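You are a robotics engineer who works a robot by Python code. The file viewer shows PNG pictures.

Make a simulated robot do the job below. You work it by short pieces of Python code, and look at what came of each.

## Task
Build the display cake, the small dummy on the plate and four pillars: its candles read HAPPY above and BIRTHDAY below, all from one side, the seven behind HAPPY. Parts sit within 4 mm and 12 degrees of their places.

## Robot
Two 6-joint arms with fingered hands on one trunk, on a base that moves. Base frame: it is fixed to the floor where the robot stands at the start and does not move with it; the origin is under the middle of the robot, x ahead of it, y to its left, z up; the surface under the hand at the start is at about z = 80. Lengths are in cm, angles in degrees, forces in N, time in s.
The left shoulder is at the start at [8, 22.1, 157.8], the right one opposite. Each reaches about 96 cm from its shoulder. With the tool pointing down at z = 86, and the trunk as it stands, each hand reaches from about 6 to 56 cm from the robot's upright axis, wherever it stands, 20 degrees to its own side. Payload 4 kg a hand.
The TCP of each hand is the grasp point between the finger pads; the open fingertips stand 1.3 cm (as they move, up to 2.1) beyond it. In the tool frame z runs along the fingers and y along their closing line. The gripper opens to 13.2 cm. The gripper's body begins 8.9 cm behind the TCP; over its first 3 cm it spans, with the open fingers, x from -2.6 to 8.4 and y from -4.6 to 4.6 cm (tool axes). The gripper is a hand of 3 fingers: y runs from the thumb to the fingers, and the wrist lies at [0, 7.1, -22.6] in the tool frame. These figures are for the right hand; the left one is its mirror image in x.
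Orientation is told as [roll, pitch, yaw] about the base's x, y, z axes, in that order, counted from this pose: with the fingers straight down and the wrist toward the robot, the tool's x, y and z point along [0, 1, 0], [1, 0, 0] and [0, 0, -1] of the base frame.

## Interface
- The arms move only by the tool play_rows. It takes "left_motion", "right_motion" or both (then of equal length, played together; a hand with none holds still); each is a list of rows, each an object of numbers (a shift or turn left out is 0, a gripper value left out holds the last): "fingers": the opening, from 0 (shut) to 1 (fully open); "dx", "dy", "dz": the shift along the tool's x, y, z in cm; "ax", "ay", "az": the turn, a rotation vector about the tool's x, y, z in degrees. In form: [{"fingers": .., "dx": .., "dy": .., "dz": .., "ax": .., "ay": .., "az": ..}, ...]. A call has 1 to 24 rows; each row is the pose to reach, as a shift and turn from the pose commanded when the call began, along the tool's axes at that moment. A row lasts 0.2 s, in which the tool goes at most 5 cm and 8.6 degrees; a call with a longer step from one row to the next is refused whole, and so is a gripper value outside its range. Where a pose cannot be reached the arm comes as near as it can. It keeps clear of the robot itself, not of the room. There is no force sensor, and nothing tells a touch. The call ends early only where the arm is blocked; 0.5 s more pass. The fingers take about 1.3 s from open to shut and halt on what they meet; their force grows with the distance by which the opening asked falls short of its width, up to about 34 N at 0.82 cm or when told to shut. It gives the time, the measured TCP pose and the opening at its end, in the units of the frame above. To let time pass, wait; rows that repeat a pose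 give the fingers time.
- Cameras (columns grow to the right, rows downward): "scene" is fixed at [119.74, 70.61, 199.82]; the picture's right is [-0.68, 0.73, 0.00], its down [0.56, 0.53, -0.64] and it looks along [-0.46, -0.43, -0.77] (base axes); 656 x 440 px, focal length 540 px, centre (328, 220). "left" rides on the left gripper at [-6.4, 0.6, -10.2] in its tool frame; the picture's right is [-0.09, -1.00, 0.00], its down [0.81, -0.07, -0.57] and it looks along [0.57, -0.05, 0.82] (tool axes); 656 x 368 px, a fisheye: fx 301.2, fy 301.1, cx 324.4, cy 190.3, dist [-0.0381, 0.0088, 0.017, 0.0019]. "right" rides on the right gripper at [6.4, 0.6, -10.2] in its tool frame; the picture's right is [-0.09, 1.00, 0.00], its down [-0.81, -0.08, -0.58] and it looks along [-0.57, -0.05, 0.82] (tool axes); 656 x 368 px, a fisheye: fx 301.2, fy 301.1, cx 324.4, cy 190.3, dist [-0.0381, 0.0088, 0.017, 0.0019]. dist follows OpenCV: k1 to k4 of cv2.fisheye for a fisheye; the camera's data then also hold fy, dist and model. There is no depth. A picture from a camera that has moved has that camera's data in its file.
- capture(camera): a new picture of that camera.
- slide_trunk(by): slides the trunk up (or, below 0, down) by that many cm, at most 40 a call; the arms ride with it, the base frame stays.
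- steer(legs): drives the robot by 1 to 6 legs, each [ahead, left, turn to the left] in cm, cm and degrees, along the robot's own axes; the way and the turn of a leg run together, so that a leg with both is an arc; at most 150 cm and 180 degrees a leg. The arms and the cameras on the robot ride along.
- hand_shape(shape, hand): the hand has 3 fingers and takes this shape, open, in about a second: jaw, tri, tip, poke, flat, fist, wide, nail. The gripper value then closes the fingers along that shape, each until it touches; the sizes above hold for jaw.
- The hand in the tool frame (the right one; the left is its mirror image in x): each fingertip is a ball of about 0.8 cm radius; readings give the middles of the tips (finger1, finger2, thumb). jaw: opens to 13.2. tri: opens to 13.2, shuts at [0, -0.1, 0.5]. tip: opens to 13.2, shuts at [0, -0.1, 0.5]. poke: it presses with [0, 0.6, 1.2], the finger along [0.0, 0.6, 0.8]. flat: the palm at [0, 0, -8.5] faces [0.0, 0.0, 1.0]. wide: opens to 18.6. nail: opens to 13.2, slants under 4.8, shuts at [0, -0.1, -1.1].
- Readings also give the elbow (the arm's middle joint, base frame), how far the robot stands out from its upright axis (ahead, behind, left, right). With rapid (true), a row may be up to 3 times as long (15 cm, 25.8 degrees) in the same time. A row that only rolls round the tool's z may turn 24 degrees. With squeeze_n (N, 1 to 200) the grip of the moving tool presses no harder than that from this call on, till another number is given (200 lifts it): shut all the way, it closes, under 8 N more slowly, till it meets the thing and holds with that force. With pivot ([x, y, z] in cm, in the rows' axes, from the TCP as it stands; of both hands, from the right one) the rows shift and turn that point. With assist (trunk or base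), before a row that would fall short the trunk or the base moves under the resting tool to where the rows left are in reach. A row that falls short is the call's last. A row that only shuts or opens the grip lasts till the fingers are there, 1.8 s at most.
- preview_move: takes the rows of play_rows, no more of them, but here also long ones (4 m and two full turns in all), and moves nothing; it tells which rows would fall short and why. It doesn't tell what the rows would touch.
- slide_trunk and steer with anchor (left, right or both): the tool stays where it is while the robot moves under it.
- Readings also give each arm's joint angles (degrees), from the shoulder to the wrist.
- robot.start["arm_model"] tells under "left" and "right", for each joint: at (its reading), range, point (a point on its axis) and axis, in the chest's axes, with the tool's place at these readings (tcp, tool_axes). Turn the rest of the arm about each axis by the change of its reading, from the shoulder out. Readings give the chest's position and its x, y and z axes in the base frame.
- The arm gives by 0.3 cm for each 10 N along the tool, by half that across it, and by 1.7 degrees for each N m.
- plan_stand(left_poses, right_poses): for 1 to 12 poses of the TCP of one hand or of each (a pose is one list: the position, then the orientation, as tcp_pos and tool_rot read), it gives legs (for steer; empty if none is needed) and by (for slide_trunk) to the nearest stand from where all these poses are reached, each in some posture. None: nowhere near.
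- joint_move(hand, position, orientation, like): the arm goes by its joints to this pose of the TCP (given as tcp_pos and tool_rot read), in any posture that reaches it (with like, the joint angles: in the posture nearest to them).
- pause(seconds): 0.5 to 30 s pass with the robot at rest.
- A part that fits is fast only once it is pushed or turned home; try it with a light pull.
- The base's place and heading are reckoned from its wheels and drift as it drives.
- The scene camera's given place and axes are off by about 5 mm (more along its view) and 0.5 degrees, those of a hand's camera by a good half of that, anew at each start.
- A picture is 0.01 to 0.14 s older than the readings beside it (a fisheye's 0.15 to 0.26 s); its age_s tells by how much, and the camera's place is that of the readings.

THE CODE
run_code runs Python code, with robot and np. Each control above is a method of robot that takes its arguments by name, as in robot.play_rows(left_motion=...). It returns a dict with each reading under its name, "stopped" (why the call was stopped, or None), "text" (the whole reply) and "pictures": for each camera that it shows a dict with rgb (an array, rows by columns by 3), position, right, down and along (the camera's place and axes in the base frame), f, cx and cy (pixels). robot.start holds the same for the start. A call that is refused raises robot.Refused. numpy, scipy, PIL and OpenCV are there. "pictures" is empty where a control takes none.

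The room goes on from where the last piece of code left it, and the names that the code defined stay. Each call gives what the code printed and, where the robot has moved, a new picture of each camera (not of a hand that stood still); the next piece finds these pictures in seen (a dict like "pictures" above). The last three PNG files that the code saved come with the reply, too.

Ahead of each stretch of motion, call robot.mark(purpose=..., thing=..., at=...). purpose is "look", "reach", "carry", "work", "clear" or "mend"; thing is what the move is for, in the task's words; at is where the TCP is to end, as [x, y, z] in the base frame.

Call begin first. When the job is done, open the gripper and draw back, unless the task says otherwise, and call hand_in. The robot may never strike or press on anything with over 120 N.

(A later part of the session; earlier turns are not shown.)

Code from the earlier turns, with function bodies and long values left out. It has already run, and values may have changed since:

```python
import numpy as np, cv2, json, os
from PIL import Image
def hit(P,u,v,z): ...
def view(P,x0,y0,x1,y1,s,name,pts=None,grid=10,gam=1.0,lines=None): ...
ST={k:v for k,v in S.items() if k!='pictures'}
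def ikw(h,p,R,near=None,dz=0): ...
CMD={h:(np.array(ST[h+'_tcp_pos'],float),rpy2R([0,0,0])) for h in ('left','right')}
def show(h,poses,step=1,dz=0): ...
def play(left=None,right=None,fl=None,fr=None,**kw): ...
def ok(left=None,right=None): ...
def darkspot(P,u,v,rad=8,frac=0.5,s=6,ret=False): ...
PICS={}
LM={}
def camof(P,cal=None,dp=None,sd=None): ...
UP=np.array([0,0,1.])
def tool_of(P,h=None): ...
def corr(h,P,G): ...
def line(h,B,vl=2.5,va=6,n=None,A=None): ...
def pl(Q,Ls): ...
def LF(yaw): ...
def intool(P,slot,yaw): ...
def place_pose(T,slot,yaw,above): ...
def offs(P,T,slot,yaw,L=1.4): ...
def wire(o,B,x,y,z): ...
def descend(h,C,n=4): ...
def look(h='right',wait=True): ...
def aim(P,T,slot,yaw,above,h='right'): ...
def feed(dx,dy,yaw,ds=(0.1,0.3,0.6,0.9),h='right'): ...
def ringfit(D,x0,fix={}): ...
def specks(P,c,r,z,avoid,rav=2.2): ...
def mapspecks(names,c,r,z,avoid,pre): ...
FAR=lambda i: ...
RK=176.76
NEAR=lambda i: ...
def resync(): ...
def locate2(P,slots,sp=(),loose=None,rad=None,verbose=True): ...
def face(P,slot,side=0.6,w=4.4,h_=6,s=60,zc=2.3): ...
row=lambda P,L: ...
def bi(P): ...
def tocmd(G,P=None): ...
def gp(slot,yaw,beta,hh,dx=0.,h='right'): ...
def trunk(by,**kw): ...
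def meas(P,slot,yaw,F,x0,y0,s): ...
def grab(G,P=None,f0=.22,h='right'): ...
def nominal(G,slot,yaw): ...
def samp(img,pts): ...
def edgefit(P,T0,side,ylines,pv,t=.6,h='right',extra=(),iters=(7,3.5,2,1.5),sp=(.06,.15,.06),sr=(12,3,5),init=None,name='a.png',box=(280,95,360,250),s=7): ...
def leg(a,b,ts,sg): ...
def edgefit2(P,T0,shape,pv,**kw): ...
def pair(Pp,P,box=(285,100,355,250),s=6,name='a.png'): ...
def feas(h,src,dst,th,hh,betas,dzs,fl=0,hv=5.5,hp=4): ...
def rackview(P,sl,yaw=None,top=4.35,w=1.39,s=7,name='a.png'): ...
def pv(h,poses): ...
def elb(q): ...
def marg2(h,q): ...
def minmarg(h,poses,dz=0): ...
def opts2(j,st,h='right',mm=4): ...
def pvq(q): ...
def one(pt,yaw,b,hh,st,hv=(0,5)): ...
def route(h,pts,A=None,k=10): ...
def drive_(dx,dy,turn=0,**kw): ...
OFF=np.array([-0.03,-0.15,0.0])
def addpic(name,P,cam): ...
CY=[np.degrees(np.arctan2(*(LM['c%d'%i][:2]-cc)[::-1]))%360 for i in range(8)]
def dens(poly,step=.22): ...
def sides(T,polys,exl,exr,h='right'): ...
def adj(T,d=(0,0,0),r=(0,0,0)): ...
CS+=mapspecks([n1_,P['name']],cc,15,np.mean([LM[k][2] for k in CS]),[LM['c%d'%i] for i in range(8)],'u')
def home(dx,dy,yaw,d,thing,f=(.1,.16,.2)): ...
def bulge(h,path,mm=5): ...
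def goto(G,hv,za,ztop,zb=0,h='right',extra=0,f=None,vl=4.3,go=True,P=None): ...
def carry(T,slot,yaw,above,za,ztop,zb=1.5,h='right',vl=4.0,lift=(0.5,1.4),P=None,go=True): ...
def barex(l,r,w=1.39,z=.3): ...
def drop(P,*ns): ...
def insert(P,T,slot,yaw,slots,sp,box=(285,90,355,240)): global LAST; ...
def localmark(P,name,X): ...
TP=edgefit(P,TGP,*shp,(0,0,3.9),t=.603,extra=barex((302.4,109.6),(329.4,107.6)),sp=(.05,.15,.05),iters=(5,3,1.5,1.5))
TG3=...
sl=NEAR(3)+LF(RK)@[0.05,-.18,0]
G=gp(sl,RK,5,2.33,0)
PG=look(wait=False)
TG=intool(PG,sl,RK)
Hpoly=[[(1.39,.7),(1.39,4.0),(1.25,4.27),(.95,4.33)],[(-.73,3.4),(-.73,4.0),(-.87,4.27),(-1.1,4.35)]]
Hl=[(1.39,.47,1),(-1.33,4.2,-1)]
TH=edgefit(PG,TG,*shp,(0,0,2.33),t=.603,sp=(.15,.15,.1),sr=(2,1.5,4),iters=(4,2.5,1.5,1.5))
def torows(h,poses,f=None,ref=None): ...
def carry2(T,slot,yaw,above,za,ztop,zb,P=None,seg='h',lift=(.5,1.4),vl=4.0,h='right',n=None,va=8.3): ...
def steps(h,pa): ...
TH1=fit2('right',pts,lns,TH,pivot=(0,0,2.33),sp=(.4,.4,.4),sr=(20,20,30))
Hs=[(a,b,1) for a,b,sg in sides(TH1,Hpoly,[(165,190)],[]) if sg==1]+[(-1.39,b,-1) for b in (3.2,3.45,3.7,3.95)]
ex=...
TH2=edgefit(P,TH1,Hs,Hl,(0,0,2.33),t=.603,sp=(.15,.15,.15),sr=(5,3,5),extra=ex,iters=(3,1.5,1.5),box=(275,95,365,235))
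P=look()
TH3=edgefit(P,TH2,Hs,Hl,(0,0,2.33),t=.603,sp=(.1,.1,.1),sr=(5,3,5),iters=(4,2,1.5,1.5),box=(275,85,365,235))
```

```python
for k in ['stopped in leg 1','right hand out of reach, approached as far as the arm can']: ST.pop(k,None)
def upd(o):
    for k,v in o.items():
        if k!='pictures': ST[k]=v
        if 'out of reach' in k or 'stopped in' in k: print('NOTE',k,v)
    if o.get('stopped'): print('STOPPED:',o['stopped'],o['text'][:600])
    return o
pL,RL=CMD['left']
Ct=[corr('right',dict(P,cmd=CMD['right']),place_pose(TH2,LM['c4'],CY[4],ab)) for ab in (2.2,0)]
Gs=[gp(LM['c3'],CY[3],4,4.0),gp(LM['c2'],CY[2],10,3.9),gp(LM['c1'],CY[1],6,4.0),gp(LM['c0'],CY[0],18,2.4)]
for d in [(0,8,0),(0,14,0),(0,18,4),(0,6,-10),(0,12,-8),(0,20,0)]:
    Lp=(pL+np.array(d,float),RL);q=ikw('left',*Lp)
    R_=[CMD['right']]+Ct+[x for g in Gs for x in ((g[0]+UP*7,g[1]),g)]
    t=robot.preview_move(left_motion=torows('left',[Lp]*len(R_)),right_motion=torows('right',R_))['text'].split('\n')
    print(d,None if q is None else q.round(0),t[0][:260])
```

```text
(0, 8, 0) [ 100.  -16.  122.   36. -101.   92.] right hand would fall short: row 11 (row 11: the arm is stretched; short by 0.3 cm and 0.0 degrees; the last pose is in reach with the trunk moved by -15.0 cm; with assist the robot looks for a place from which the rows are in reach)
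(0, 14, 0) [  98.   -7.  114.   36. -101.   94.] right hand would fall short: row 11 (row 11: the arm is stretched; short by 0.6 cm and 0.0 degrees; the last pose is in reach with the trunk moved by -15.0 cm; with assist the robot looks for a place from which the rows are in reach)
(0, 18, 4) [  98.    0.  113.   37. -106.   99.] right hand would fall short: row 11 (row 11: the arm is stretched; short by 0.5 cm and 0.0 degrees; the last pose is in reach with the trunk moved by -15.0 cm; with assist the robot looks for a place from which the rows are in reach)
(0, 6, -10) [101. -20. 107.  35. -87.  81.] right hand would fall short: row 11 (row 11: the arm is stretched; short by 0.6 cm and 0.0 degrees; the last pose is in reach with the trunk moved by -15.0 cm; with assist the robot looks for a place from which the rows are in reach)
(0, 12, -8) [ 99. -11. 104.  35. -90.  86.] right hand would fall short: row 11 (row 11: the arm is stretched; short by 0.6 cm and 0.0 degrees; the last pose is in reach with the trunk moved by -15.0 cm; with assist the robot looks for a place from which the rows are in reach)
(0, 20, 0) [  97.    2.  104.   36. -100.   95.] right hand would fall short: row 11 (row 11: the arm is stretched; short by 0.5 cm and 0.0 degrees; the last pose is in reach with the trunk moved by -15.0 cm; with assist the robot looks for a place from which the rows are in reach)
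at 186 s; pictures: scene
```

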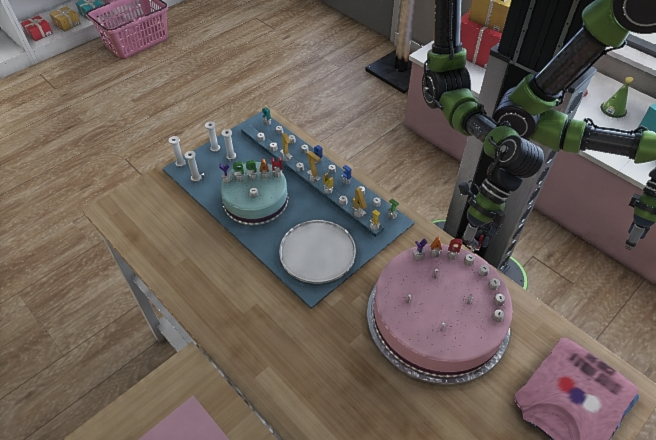

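```python
P['cmd']=CMD['right']
C=corr('right',P,place_pose(TH2,LM['c4'],CY[4],2.2));A=CMD['right']
Lp=(pL+np.array([0,12.,0]),RL)
pl_=line('left',Lp,vl=3.5);print(len(pl_))
pr=[A,A]+line('right',C,vl=1,va=3.5,n=4)
if robot.preview_move(left_motion=torows('left',pl_+[Lp]*(len(pr)-len(pl_))),right_motion=torows('right',pr))['text'].startswith('every'):
    play(left=pl_,right=pr)
    P=look();locate2(P,[],CS,.15);LAST=P
    TH3=edgefit(P,TH2,Hs,Hl,(0,0,2.33),t=.603,sp=(.05,.1,.05),sr=(5,1.5,5),iters=(3,1.5,1.5),box=(275,85,365,235))
    o,M=offs(P,TH3,LM['c4'],CY[4]);offs(P,TH2,LM['c4'],CY[4])
```

```text
5
left t 188.8 at [11.41 82.17 96.01] [-5.2, -4.9, -175.2] err [-0.04 -0.18 -0.07] [ 0. -0.  0.] gap 2.86 q [ 100.  -11.  117.   36. -101.   93.] chest [2.94, 27.4, 150.72]
right t 188.8 at [39.8  44.26 96.61] [-2.5, -2.3, 160.9] err [-0.17  0.07  0.26] [-0.12 -0.21 -0.09] gap 0.59 q [ -61.   13.   90.  -36.  -92. -105.] chest [2.94, 27.4, 150.72]
  res R58 u52 [ 1.09 -1.03]
R58 specks 31 marks 31 rms 0.14 DP [ 0.02  0.13 -0.03 -0.02  0.03 -0.01] sd [0.02 0.03 0.04]
fit [ 0.02 -0.01  0.01  0.23  0.48 -0.03  0.11  0.02] tip sd [0.05 0.02 0.04] used 37 / 37 side res [ 0.1  0.3  0.4 -0.1 -0.2  0.1  0.1 -0.  -0.2 -0.4 -0.3  0.1  0.  -0.2  0.4 -0.5 -0.3  0.   0.3  0.3  0.2  0.1  0.1 -0.  -0. ]
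base [-0.09 -0.02  2.33] tip [-0.1  -0.01  0.93] turn [ 0.43  0.29 -0.01]
base [-0.09 -0.03  2.32] tip [-0.09 -0.02  0.92] turn [ 0.2  -0.19  0.01]
at 189 s; pictures: scene, right, left, a.png
```

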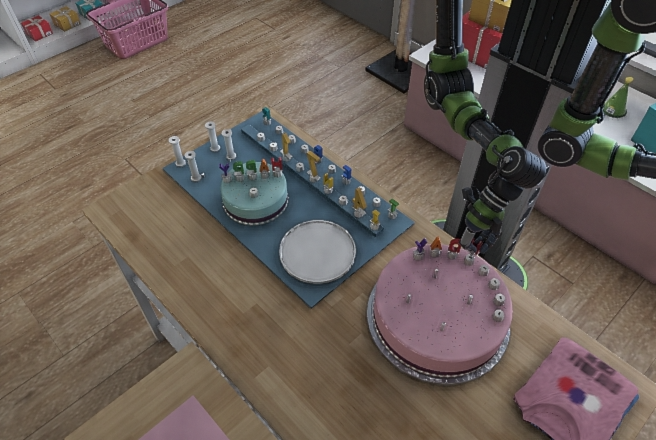

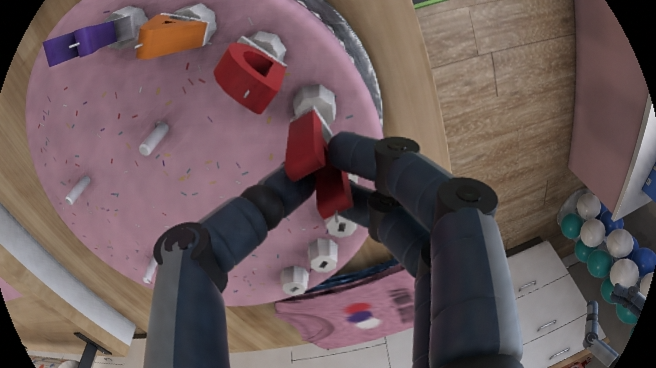

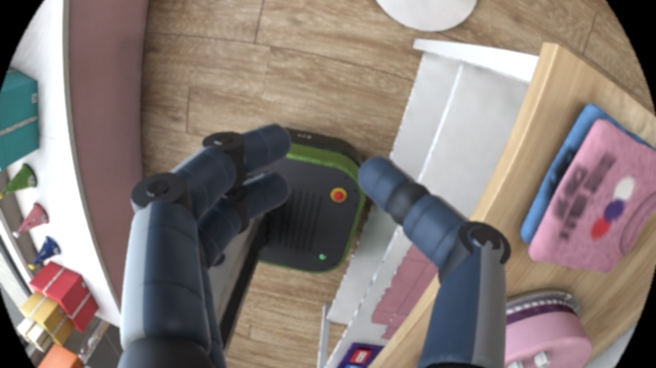

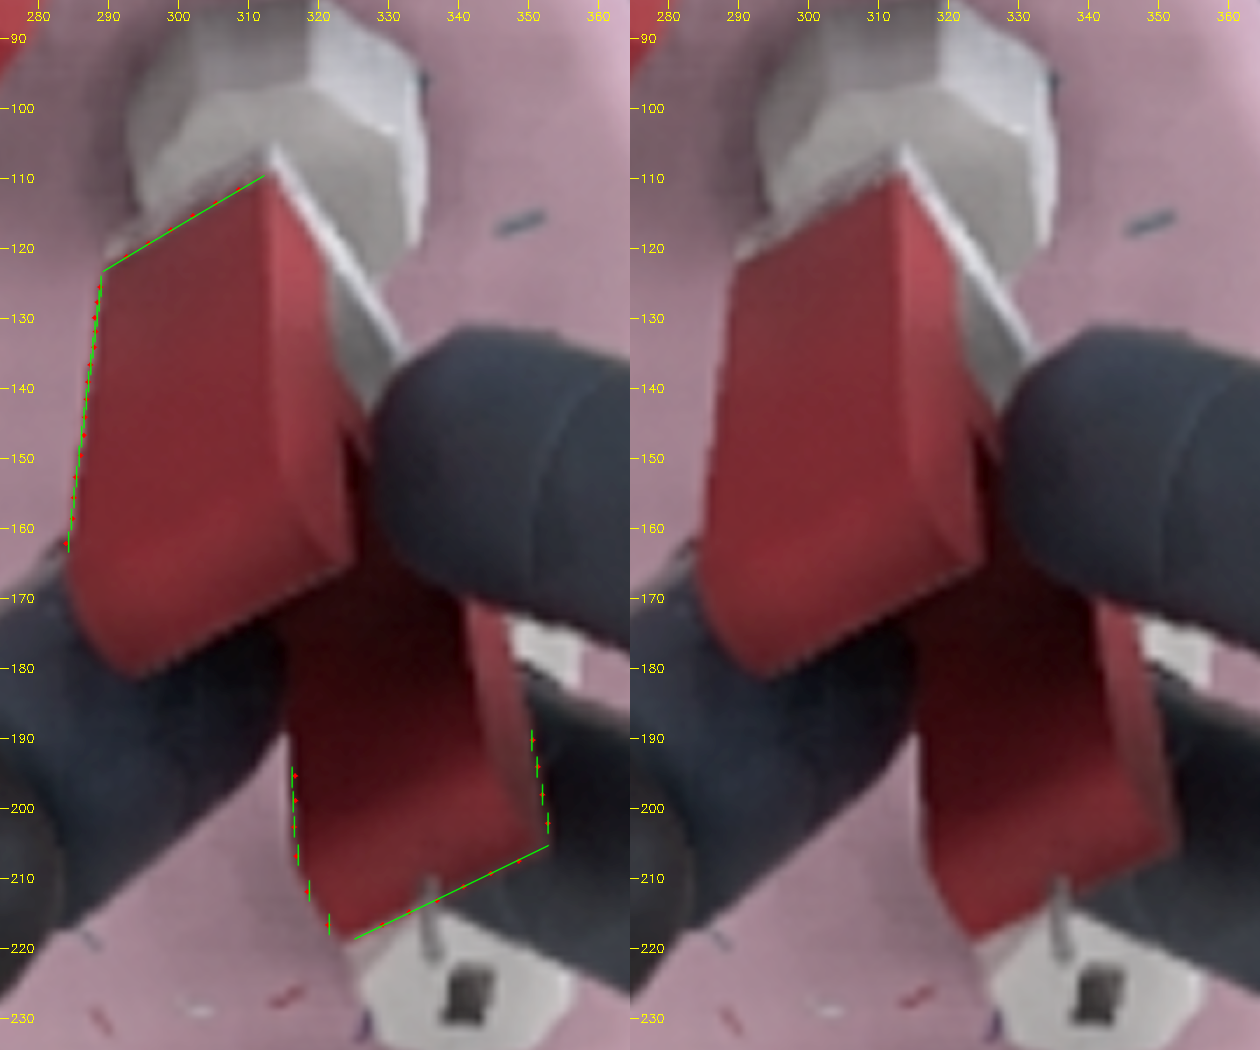

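```python
P1=P
feed(.07,.01,CY[4],np.array([0.1,.35,.65,.9,1.12])*(o[2]-.9)/1.12)
P=look();locate2(P,[],CS,.12);LAST=P
TH4=edgefit(P,TH3,Hs,Hl,(0,0,2.33),t=.603,sp=(.05,.1,.1),sr=(5,3,5),iters=(3,1.5,1.5),name=None)
o,M=offs(P,TH4,LM['c4'],CY[4])
pair(P1,P,(275,85,365,235),7)
```

```text
right t 190.7 at [40.04 44.21 95.07] [-2.5, -2.3, 160.9] err [0.06 0.09 0.14] [-0.12 -0.21 -0.09] gap 0.59 q [ -61.   13.   88.  -36.  -90. -104.] chest [2.94, 27.42, 150.72]
R59 specks 30 marks 30 rms 0.14 DP [-0.01  0.07  0.01  0.02  0.08  0.09] sd [0.02 0.03 0.03]
fit [-0.03 -0.03 -0.03 -0.12 -1.52 -0.26 -0.51 -0.42] tip sd [0.07 0.02 0.05] used 36 / 37 side res [ 0.3 -0.2 -0.1  0.4  0.1  0.1 -0.1 -0.2  0.1 -0.   0.1  0.1 -0.2 -0.2  0.3 -0.5 -1.  -0.  -0.   0.2 -0.   0.1 -0.   0.  -0.1]
base [ 0.   -0.04  0.77] tip [ 0.04 -0.03 -0.63] turn [ 0.32 -1.25 -0.27]
at 191 s; pictures: scene, right, a.png
```

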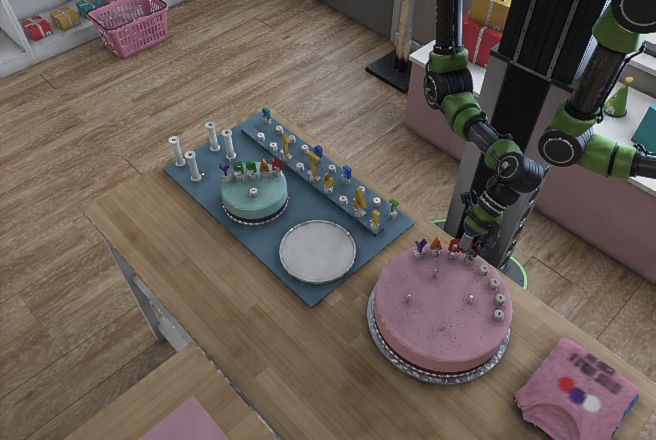

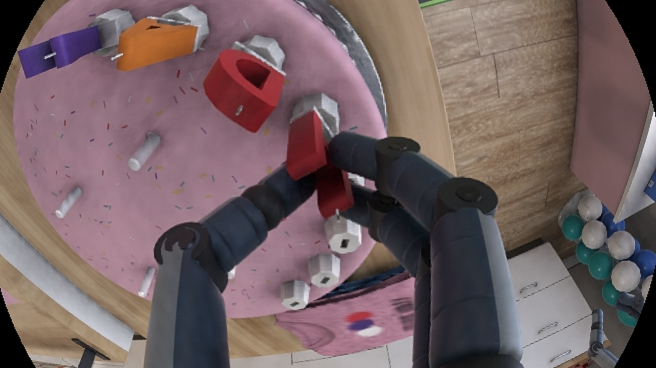

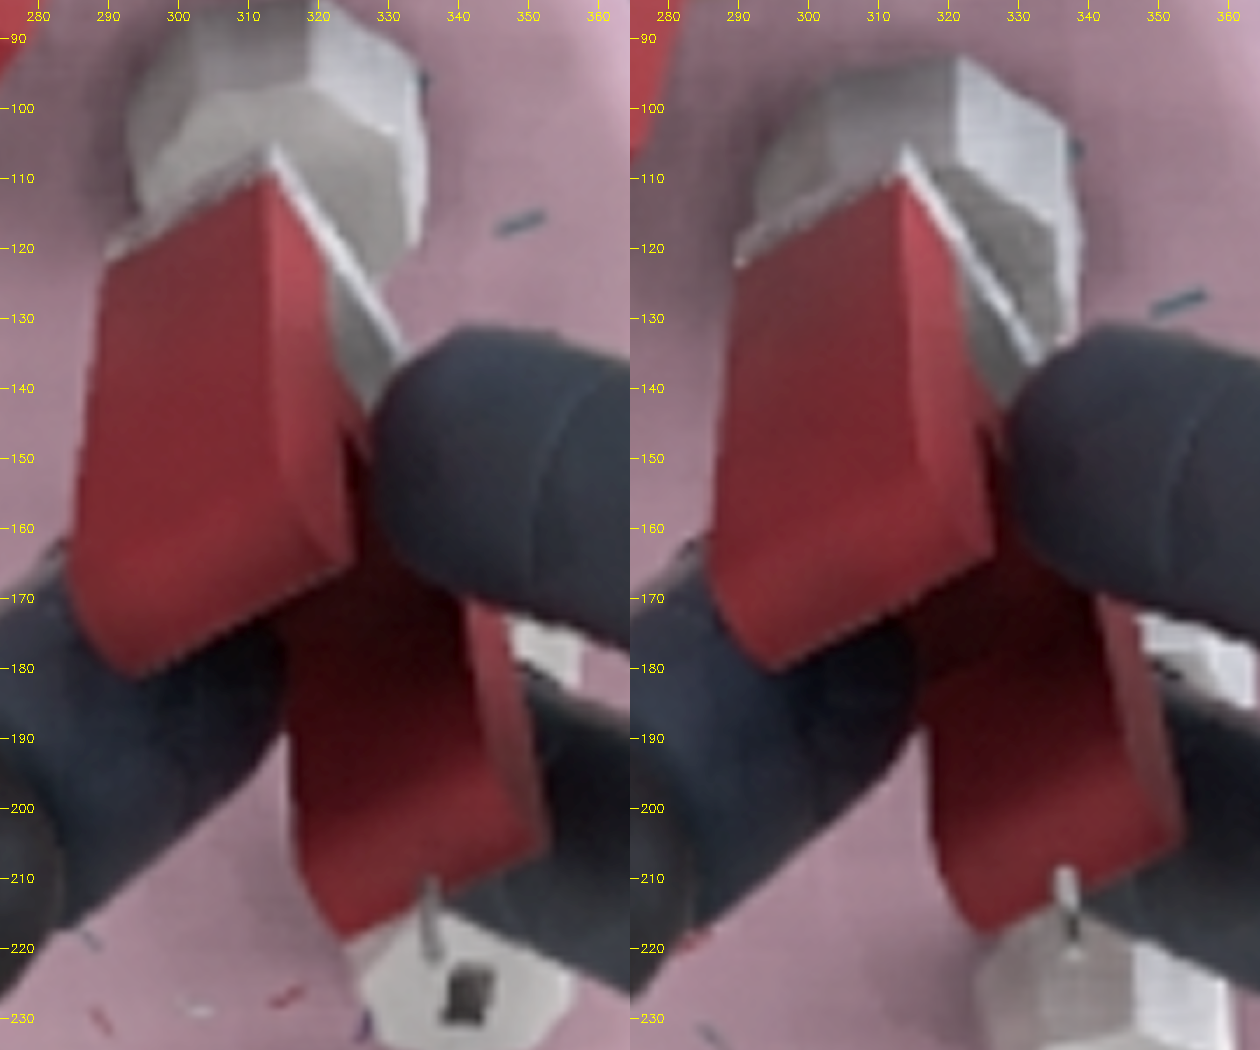

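```python
home(0,0,CY[4],o[2]+.1,'H candle for BIRTHDAY',f=(.1,.17,.23))
P=look();locate2(P,[],CS,.12);LAST=P
Q=camof(P)
view(P,270,80,370,260,6,'a.png',gam=.8,lines=pl(Q,wire(LM['c4'],LF(CY[4]),(-1.39,1.39),(-.62,.62),(0.3,4.35))))
```

```text
right t 192.1 at [40.07 44.21 94.23] [-2.5, -2.3, 161.0] err [0.09 0.09 0.17] [-0.12 -0.21  0.01] gap 0.54 q [ -61.   13.   87.  -36.  -89. -103.] chest [2.93, 27.41, 150.73]
right t 193.9 at [40.08 44.21 94.2 ] [-2.5, -2.3, 161.0] err [0.1  0.09 0.14] [-0.12 -0.21  0.01] gap 3.08 q [ -61.   13.   87.  -36.  -89. -103.] chest [2.94, 27.41, 150.72]
R60 specks 30 marks 30 rms 0.13 DP [ 0.02  0.1  -0.04  0.01  0.02  0.01] sd [0.02 0.02 0.03]
at 194 s; pictures: scene, right, a.png
```

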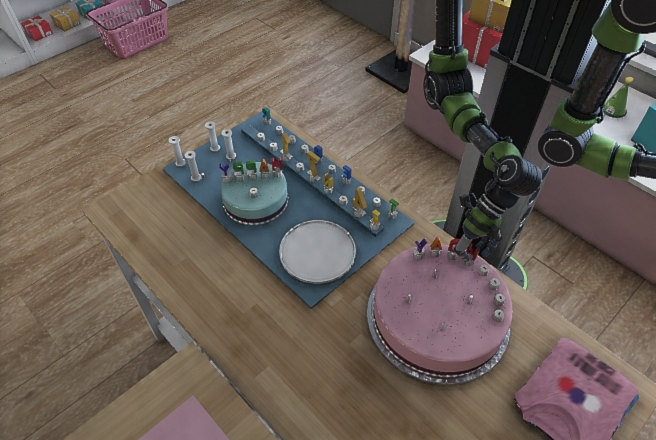

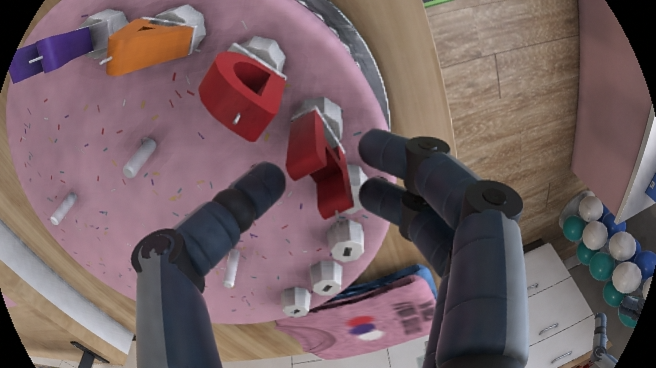

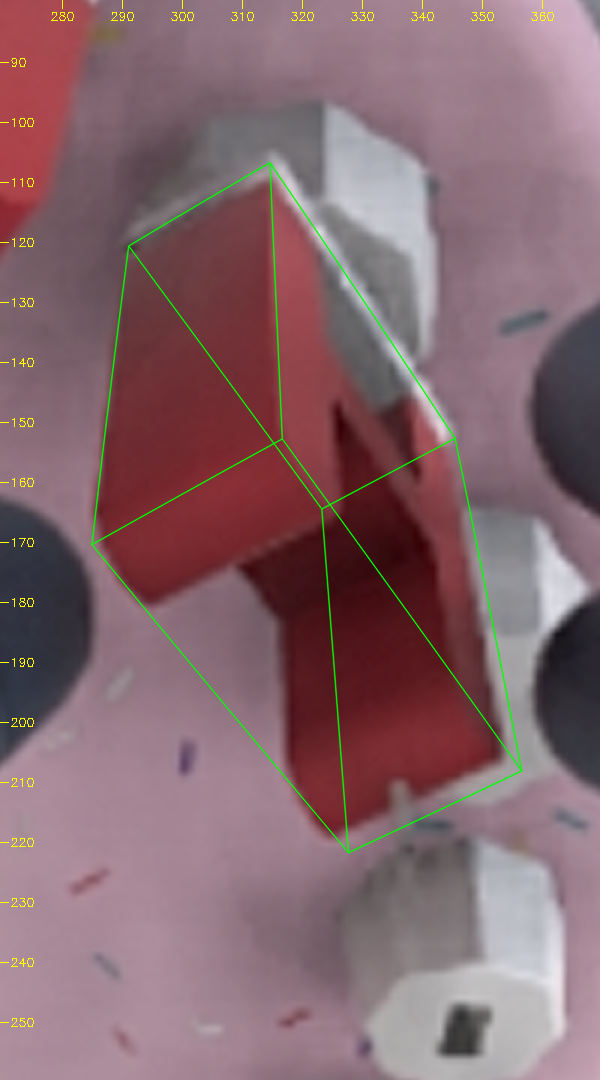

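```python
tips0=np.array([[1.2,1.2,.5],[-1.2,1.2,.5],[0,-1.25,.35]])
Tn=nominal(G,sl,RK)
print('nominal',[(Tn[1].T@(t-Tn[0])).round(2) for t in tips0])
print('by reading',[(TG[1].T@(t-TG[0])).round(2) for t in tips0])
print('by fit',[(TH[1].T@(t-TH[0])).round(2) for t in tips0])
print('Y',[(TG3[1].T@(t-TG3[0])).round(2) for t in tips0]);print('P',[(TP[1].T@(t-TP[0])).round(2) for t in tips0])
print(PICS['R54']['tcp'],PICS['R54']['cmd'][0],PG['tcp'],PG['cmd'][0],G[0])
```

```text
nominal [array([ 1.19, -1.25,  2.16]), array([-1.2 , -1.25,  2.36]), array([0.01, 1.2 , 2.41])]
by reading [array([ 0.9 , -1.24,  2.24]), array([-1.5 , -1.24,  2.44]), array([-0.29,  1.21,  2.5 ])]
by fit [array([ 1.  , -1.28,  2.26]), array([-1.39, -1.32,  2.47]), array([-0.23,  1.15,  2.46])]
Y [array([ 1.56, -1.07,  3.32]), array([-0.82, -1.25,  3.53]), array([0.2 , 1.28, 3.6 ])]
P [array([ 1.24, -1.19,  3.78]), array([-1.14, -1.23,  4.04]), array([0.02, 1.25, 3.96])]
(array([ 32.98, -20.93,  90.29]), array([[-0.06, -1.  ,  0.  ],
       [-0.99,  0.06,  0.09],
       [-0.09,  0.  , -1.  ]])) [ 32.91 -20.56  90.42] (array([ 32.76, -20.4 ,  85.52]), array([[-0.06, -1.  ,  0.01],
       [-1.  ,  0.06,  0.08],
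       [-0.08, -0.  , -1.  ]])) [ 32.7  -20.37  85.59] [ 32.9  -20.83  85.33]
at 194 s; pictures: none, as the robot has not moved
```

```python
def tocmd(G,P=None,k=.35):
    P=P or LAST;p,R=tool_of(P);b,Rb=bi(P);e=P['tcp'][0]+OFF*0-P['cmd'][0]
    return G[0]-(b-(1-k)*e),Rb.T@G[1]
sl=NEAR(9)+LF(RK)@[0.03,-.15,0];G=gp(sl,RK,3,4.0,0);print(sl,G[0],bi(LAST)[0],tocmd(G)[0]-G[0])
pa=goto(G,5,5.5,101,zb=3,go=False);print(ok(right=pa))
show('right',[tocmd(G)])
```

```text
[35.08 16.37 82.57] [35.03 16.35 87.  ] [0.16 0.14 0.06] [-0.1  -0.08  0.03]
bulge 0 margin 15.5
0 [39.98 44.12 96.02] [ -3.  -3. 161.] (array([ -60.,   13.,   89.,  -36.,  -91., -105.]), np.float64(23.9))
1 [39.84 43.33 99.7 ] [ -3.  -2. 161.] (array([ -60.,   13.,   96.,  -36.,  -96., -109.]), np.float64(19.3))
2 [ 39.17  39.65 100.84] [ -3.  -2. 164.] (array([ -58.,    8.,  104.,  -35.,  -96., -114.]), np.float64(18.8))
3 [ 38.47  35.79 101.  ] [ -3.  -2. 166.] (array([ -56.,    2.,  111.,  -34.,  -95., -119.]), np.float64(20.1))
4 [ 37.77  31.92 101.  ] [ -3.  -2. 168.] (array([ -53.,   -3.,  118.,  -33.,  -93., -123.]), np.float64(22.5))
5 [ 37.07  28.05 101.  ] [ -3.  -1. 170.] (array([ -50.,   -9.,  123.,  -31.,  -89., -127.]), np.float64(23.8))
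6 [ 36.37  24.18 101.  ] [ -3.  -1. 172.] (array([ -45.,  -15.,  128.,  -28.,  -86., -132.]), np.float64(18.9))
7 [ 35.69  20.4  100.42] [ -3.  -1. 174.] (array([ -39.,  -20.,  131.,  -25.,  -80., -137.]), np.float64(15.6))
8 [35.2  17.73 97.64] [ -3.  -0. 176.] (array([ -34.,  -25.,  130.,  -22.,  -71., -140.]), np.float64(17.3))
9 [34.95 16.35 94.  ] [ -3.  -0. 177.] (array([ -31.,  -27.,  125.,  -21.,  -64., -141.]), np.float64(22.0))
10 [34.94 16.27 92.04] [ -3.  -0. 177.] (array([ -31.,  -27.,  122.,  -22.,  -60., -140.]), np.float64(25.2))
right 11 rows (15.6, 7) every row is in reach
True
0 [34.94 16.27 87.04] [ -3.  -0. 177.] (array([ -31.,  -27.,  113.,  -24.,  -53., -137.]), np.float64(34.1))
at 194 s; pictures: scene
```

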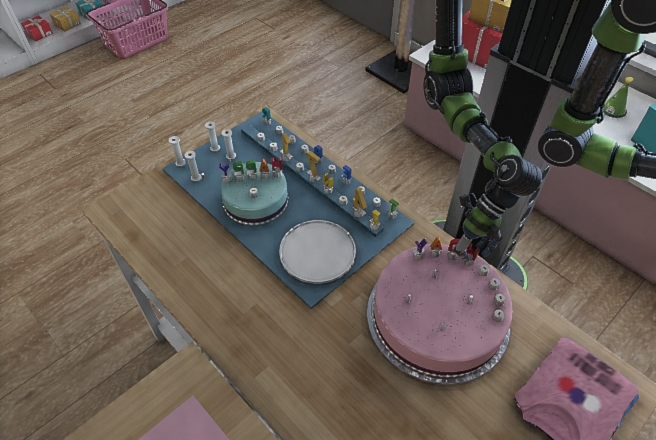

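```python
robot.mark(purpose='reach',thing='T candle',at=[float(x) for x in G[0]])
goto(G,5,5.5,101,zb=3,f=.22)
P=look();LAST=P
Q=camof(P)
VW=rackview(P,sl)
```

```text
bulge 0 margin 15.5
right 11 rows (15.6, 7) every row is in reach
right t 197.8 at [34.89 16.52 92.13] [-3.2, -0.1, 176.4] err [-0.05  0.25  0.09] [ 0.09 -0.11 -0.33] gap 3.04 q [ -32.  -28.  122.  -22.  -61. -139.] chest [2.74, 27.29, 150.73]
view origin 270 38 7
at 198 s; pictures: scene, right, a.png
```

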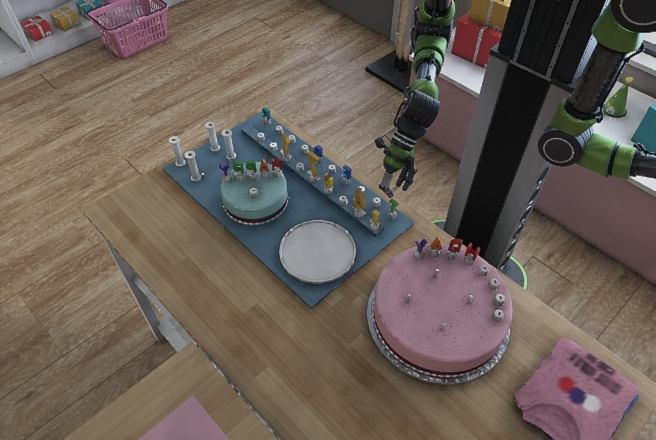

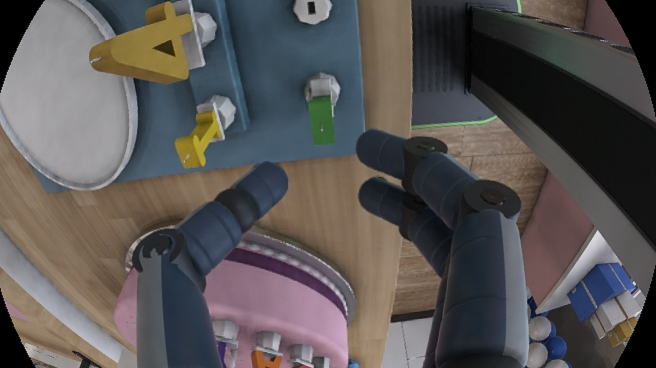

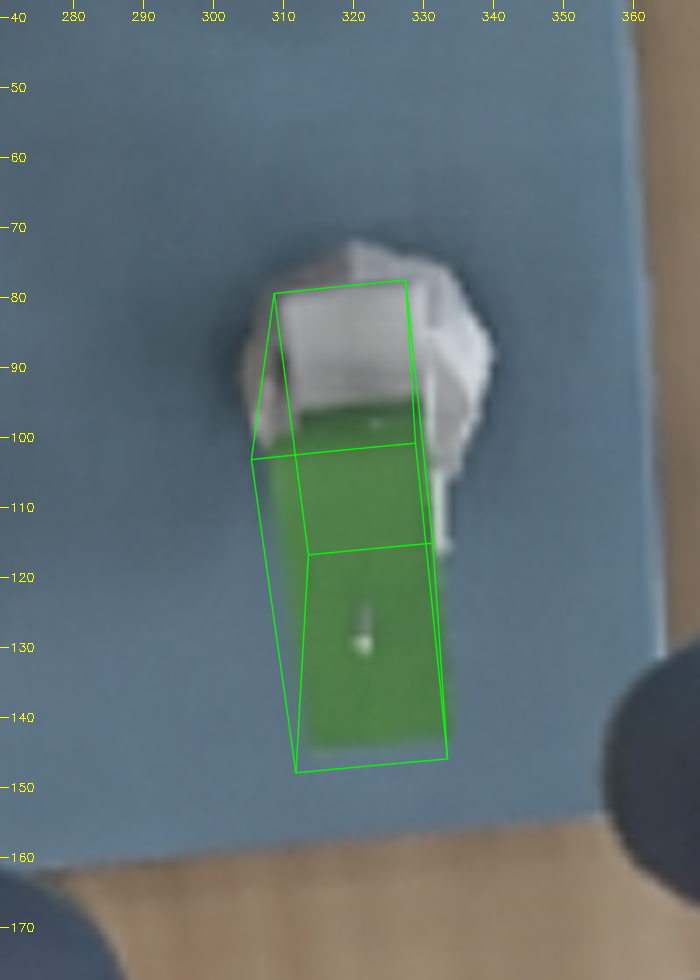

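```python
m=meas(P,sl,RK,{'barL':((279,299),.3),'barR':((421,285),.3),'ntL':((270,452),4.1),'ntR':((428,438),4.1),'ftL':((308,752),4.2),'ftR':((457,738),4.2),'stemL':((298,412),.47),'stemR':((420,399),.47),'wick':((363,642),4.95)},*VW)
uu=darkspot(P,312,9,9);print(LF(RK).T@(hit(camof(P),*uu,82.57)-NEAR(8)))
Q=camof(P);sI=FAR(8)+LF(RK)@[0.03,-.2,0]
view(P,160,85,250,180,11,'a.png',gam=.8,lines=pl(Q,wire(sI,LF(RK),(-1.39,1.39),(-.62,.62),(0.3,4.35))))
```

```text
barL [1.41 0.56 0.3 ]
barR [ 1.41 -0.76  0.3 ]
ntL [1.34 0.49 4.1 ]
ntR [ 1.32 -0.72  4.1 ]
ftL [-1.3   0.51  4.2 ]
ftR [-1.29 -0.72  4.2 ]
stemL [0.32 0.5  0.47]
stemR [ 0.33 -0.65  0.47]
wick [ 0.04 -0.09  4.95]
[ 0.05 -0.24 -0.  ]
at 198 s; pictures: a.png
```

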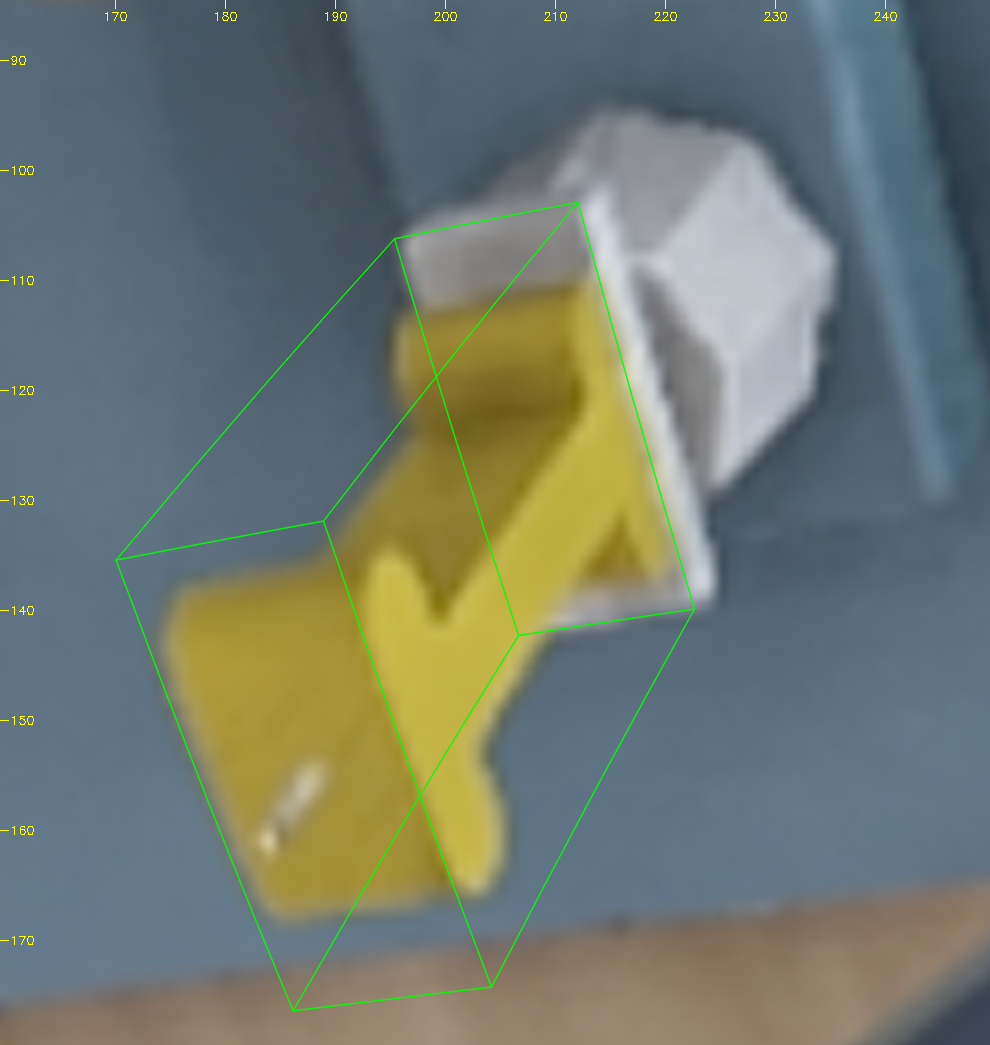

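```python
sl=sl+LF(RK)@[0.02,-.1,0];G=gp(sl,RK,3,4.03,0)
C=tocmd(G,P);print(C[0]-CMD['right'][0])
play(right=descend('right',C)[:5],fr=[.22,.22,.2,.18,.17])
P=look();LAST=P
T0=intool(P,sl,RK)
Tpoly=[[(.32,.7),(.32,1.2)],[(1.33,4.1),(1.2,4.3),(1.0,4.35),(-1.0,4.35),(-1.2,4.3)]];Tl=[(.32,.47,1),(-1.3,4.2,-1)]
T1=edgefit(P,T0,sides(T0,Tpoly,[],[]),Tl,(0,0,4),t=.603,sp=(.2,.2,.1),sr=(1,1,2),iters=(5,3,1.5,1.5))
print([(T1[1].T@(t-T1[0])).round(2) for t in tips0],[(T0[1].T@(t-T0[0])).round(2) for t in tips0])
```

```text
[-0.11  0.11 -4.97]
right t 199.8 at [34.71 16.5  87.06] [-2.9, 0.2, 176.9] err [-0.12  0.12 -0.01] [ 0.01 -0.31 -0.15] gap 2.31 q [ -33.  -27.  114.  -25.  -53. -135.] chest [2.74, 27.29, 150.73]
fit [ 0.02 -0.06  0.02  0.34 -0.23 -0.13 -0.28 -0.32] tip sd [0.06 0.01 0.04] used 44 / 44 side res [ 0.1  0.1  0.2  0.  -0.   0.3  0.5  0.7  0.1  0.7  0.1 -0.  -0.   0.1 -0.  -0.1  0.1 -0.3 -0.1 -0.3 -0.1 -0.1 -0.1 -0.   0.1  0.1 -0.1 -0.  -0.1 -0.1 -0.3
 -0.4]
[array([ 1.1 , -1.41,  3.86]), array([-1.29, -1.42,  3.99]), array([-0.1 ,  1.04,  4.07])] [array([ 1.12, -1.46,  3.87]), array([-1.28, -1.47,  4.  ]), array([-0.08,  0.98,  4.09])]
at 200 s; pictures: scene, right, a.png
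```

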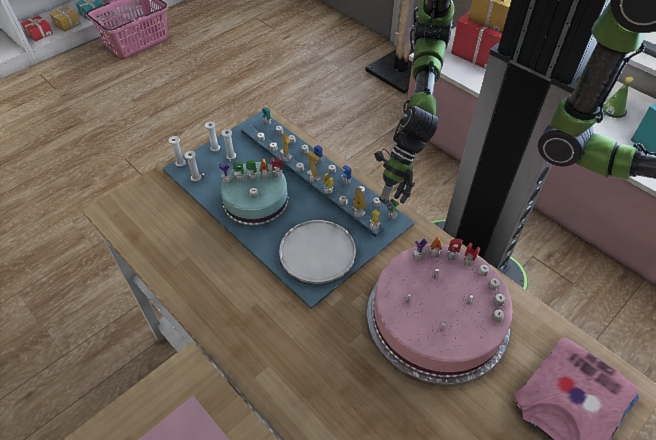

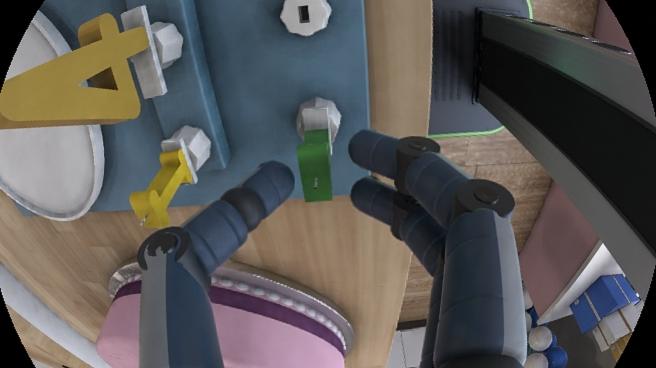

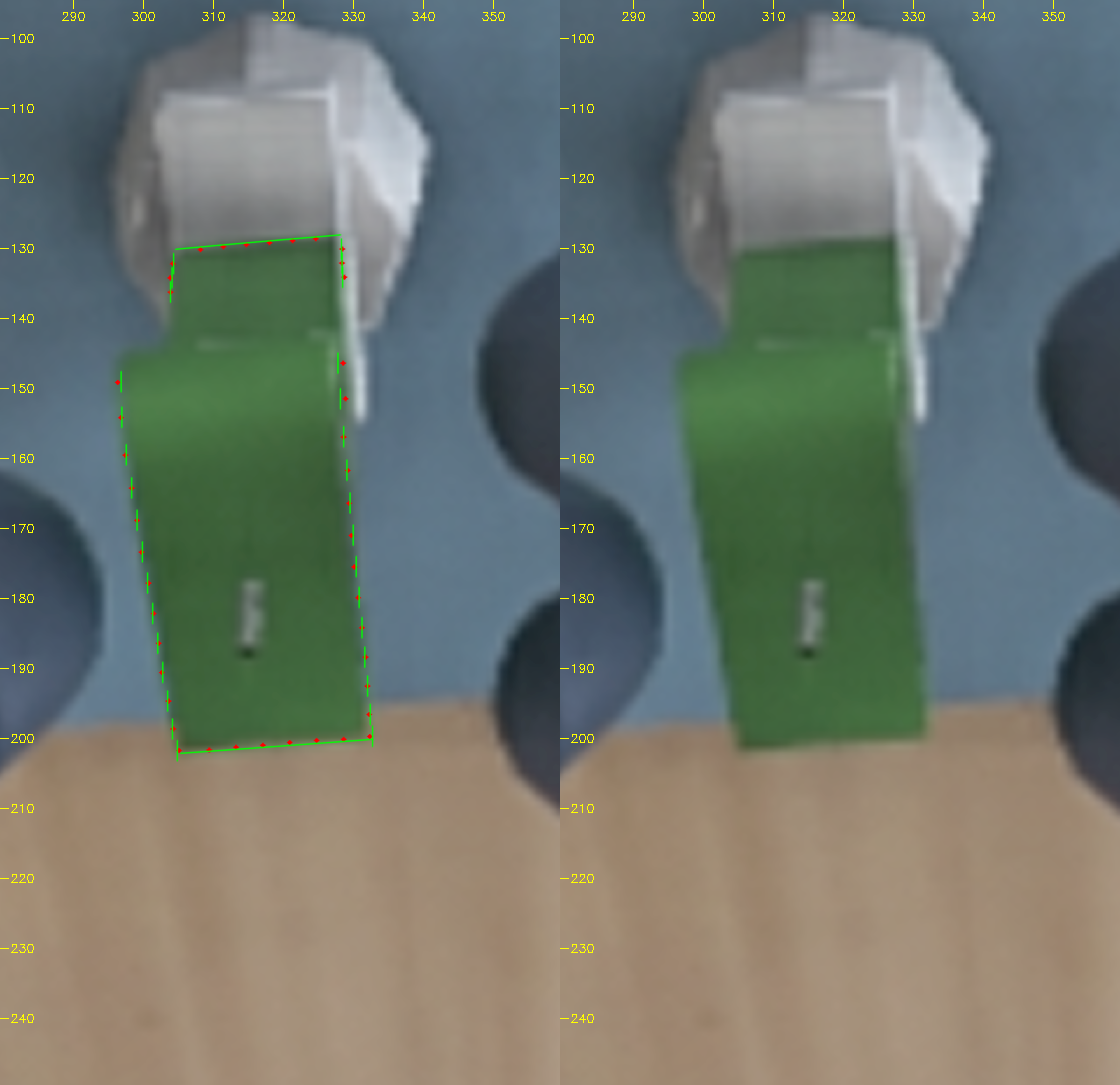

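```python
def closeat(d,yaw,h='right',f0=.17):
    p,R=CMD[h];C=(p+LF(yaw)@np.array(d,float),R)
    play(**{h:[C]*3,'f'+h[0]:[f0,f0-.02,0]});print(ST[h+'_fingertips'])
closeat([.1,.17,.04],RK)
PG=look(wait=False)
shp=(sides(T1,Tpoly,[(163,195)],[(132,166),(183,210)]),Tl)
TT=edgefit(PG,(T1[0]-T1[1]@[.1,.17,.04],T1[1]),*shp,(0,0,4),t=.603,sp=(.1,.1,.1),sr=(2,1.5,4),iters=(4,2.5,1.5,1.5))
print([(TT[1].T@(t-TT[0])).round(2) for t in PG['tips']])
pa=carry(TT,LM['c3'],CY[3],6.5,8,104,zb=1,P=PICS['R60'],go=False);print(ok(right=pa))
```

```text
right t 202.0 at [34.82 16.49 87.15] [-2.9, 0.2, 176.9] err [-0.17  0.22  0.04] [ 0.01 -0.31 -0.15] gap 1.14 q [ -32.  -27.  114.  -25.  -53. -135.] chest [2.75, 27.29, 150.73]
[[1.21, 1.08, 0.49], [-1.21, 1.19, 0.31], [0.0, -1.32, 0.37]]
fit [-0.    0.03 -0.08 -0.66  0.34  1.16 -0.02 -0.07] tip sd [0.07 0.01 0.05] used 25 / 25 side res [ 0.  -0.   0.  -0.1  0.1 -0.1 -0.2 -0.2  0.  -0.1  0.1  0.1 -0. ]
[array([ 1.19, -1.18,  3.98]), array([-1.22, -1.25,  4.28]), array([0.02, 1.24, 4.18])]
bulge 0 margin 12.5
0 [34.99 16.27 87.61] [ -3.  -0. 177.] (array([ -31.,  -26.,  114.,  -23.,  -54., -137.]), np.float64(33.3))
1 [34.99 16.27 88.51] [ -3.  -0. 177.] (array([ -31.,  -27.,  115.,  -23.,  -55., -138.]), np.float64(31.7))
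2 [34.99 16.27 90.5 ] [ -3.  -0. 177.] (array([ -31.,  -27.,  119.,  -22.,  -58., -140.]), np.float64(28.1))
3 [35.01 16.4  94.49] [ -3.  -0. 177.] (array([ -32.,  -27.,  125.,  -21.,  -64., -142.]), np.float64(21.5))
4 [35.2  17.59 98.27] [ -3.  -0. 177.] (array([ -34.,  -25.,  131.,  -22.,  -72., -142.]), np.float64(16.4))
5 [ 35.5   19.52 101.74] [ -3.  -0. 176.] (array([ -38.,  -21.,  134.,  -23.,  -80., -141.]), np.float64(13.0))
6 [ 36.    22.73 103.86] [ -3.  -0. 175.] (array([ -43.,  -16.,  134.,  -27.,  -87., -138.]), np.float64(13.4))
7 [ 36.61  26.67 104.  ] [ -3.   0. 174.] (array([ -49.,  -10.,  129.,  -30.,  -91., -133.]), np.float64(17.8))
8 [ 37.22  30.61 104.  ] [ -3.   0. 172.] (array([ -53.,   -5.,  124.,  -32.,  -94., -129.]), np.float64(21.4))
9 [ 37.83  34.55 104.  ] [ -3.   0. 171.] (array([ -56.,    1.,  118.,  -34.,  -95., -125.]), np.float64(19.6))
10 [ 38.45  38.49 104.  ] [ -3.   0. 169.] (array([ -59.,    6.,  112.,  -36.,  -97., -122.]), np.float64(18.4))
11 [ 39.06  42.43 103.9 ] [ -3.   0. 168.] (array([ -61.,   12.,  104.,  -37.,  -97., -118.]), np.float64(18.0))
12 [ 39.67  46.34 103.43] [ -3.   0. 167.] (array([ -63.,   17.,   96.,  -38.,  -96., -114.]), np.float64(18.6))
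13 [ 39.9   47.84 102.39] [ -3.   0. 166.] (array([ -63.,   19.,   92.,  -38.,  -95., -112.]), np.float64(20.0))
right 14 rows (13.0, 5) every row is in reach
True
at 202 s; pictures: scene, right, a.png
```

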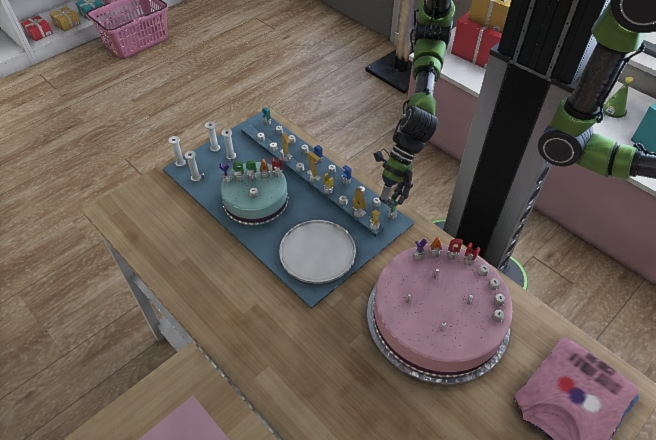

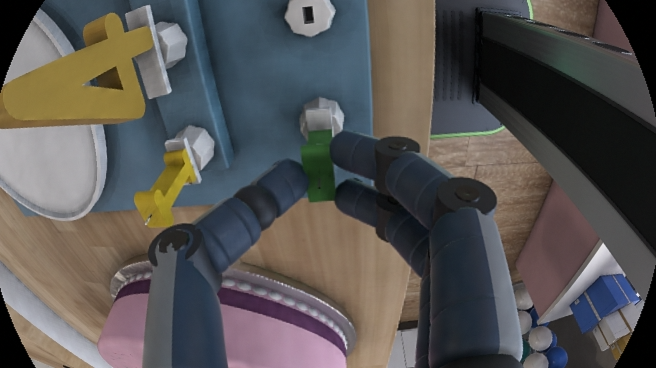

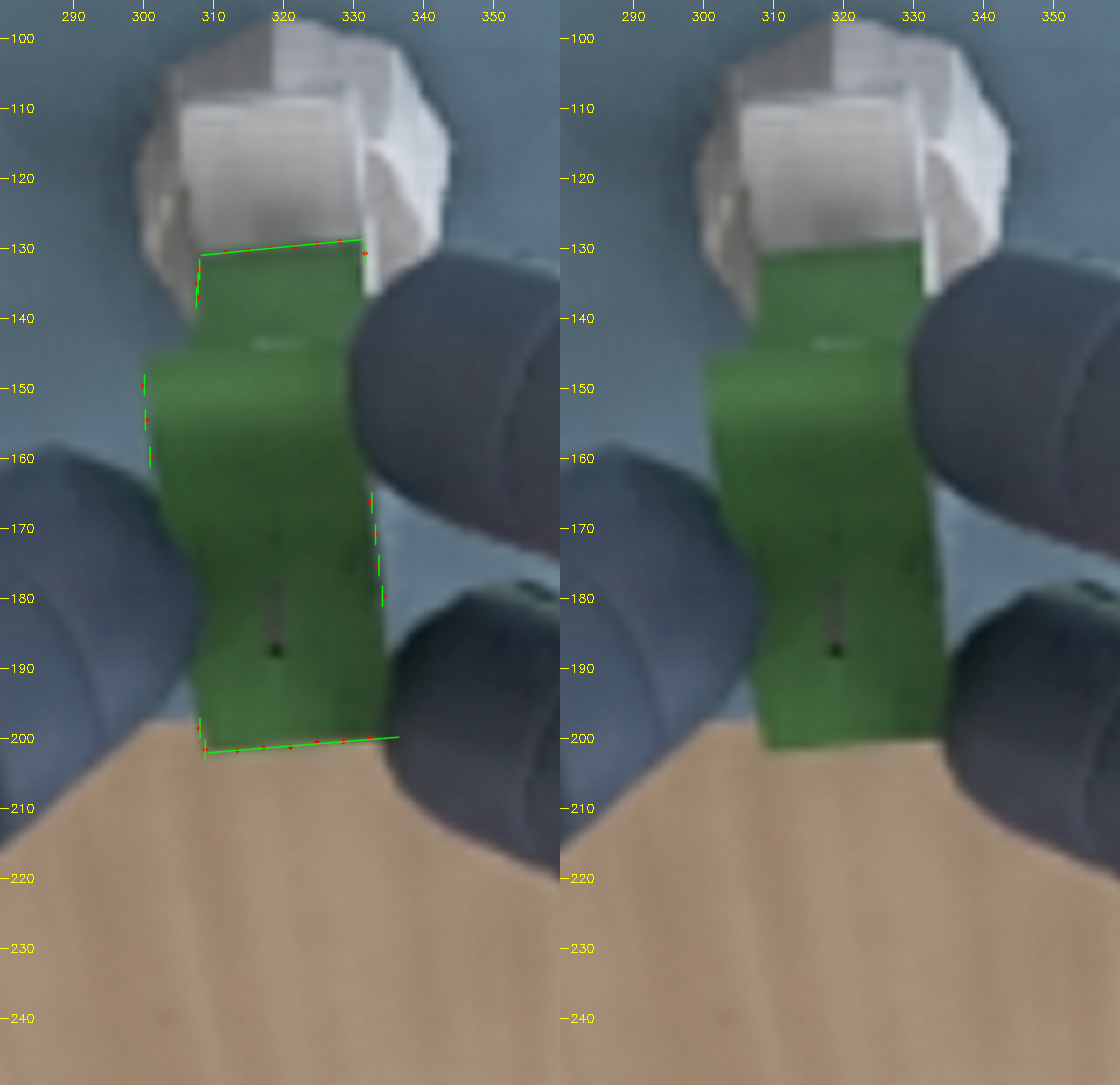

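```python
robot.mark(purpose='carry',thing='T candle',at=[float(x) for x in place_pose(TT,LM['c3'],CY[3],0)[0]])
play(right=pa)
P=look();locate2(P,['c3'],CS,.25);LAST=P
TT1=edgefit(P,TT,*shp,(0,0,4),t=.603,sp=(.05,.15,.05),sr=(12,2,5),iters=(5,3,1.5,1.5))
offs(P,TT1,LM['c3'],CY[3])
Image.fromarray(np.hstack([view(P,292,95,342,145,14,None,gam=.9),view(PG,292,95,342,145,14,None,gam=.9)])).save('b.png')
```

```text
right t 205.5 at [ 39.78  48.06 102.5 ] [-2.9, 0.3, 166.0] err [-0.12  0.22  0.11] [ 0.    0.03 -0.28] gap 1.15 q [ -64.   18.   92.  -39.  -96. -111.] chest [2.8, 27.52, 150.81]
R64 specks 36 marks 37 rms 0.13 DP [ 0.02  0.14  0.1  -0.18  0.17 -0.04] sd [0.04 0.05 0.04]
fit [-0.05  0.01 -0.02  3.09  0.19 -0.73  0.18  0.45] tip sd [0.07 0.01 0.04] used 25 / 25 side res [-0.  -0.1 -0.  -0.1 -0.1 -0.1 -0.2 -0.1 -0.2 -0.4  0.  -0.3  0.1]
base [-0.25  0.08  6.51] tip [-0.25  0.15  5.11] turn [ 2.74 -0.02 -1.01]
at 206 s; pictures: scene, right, a.png, b.png
```

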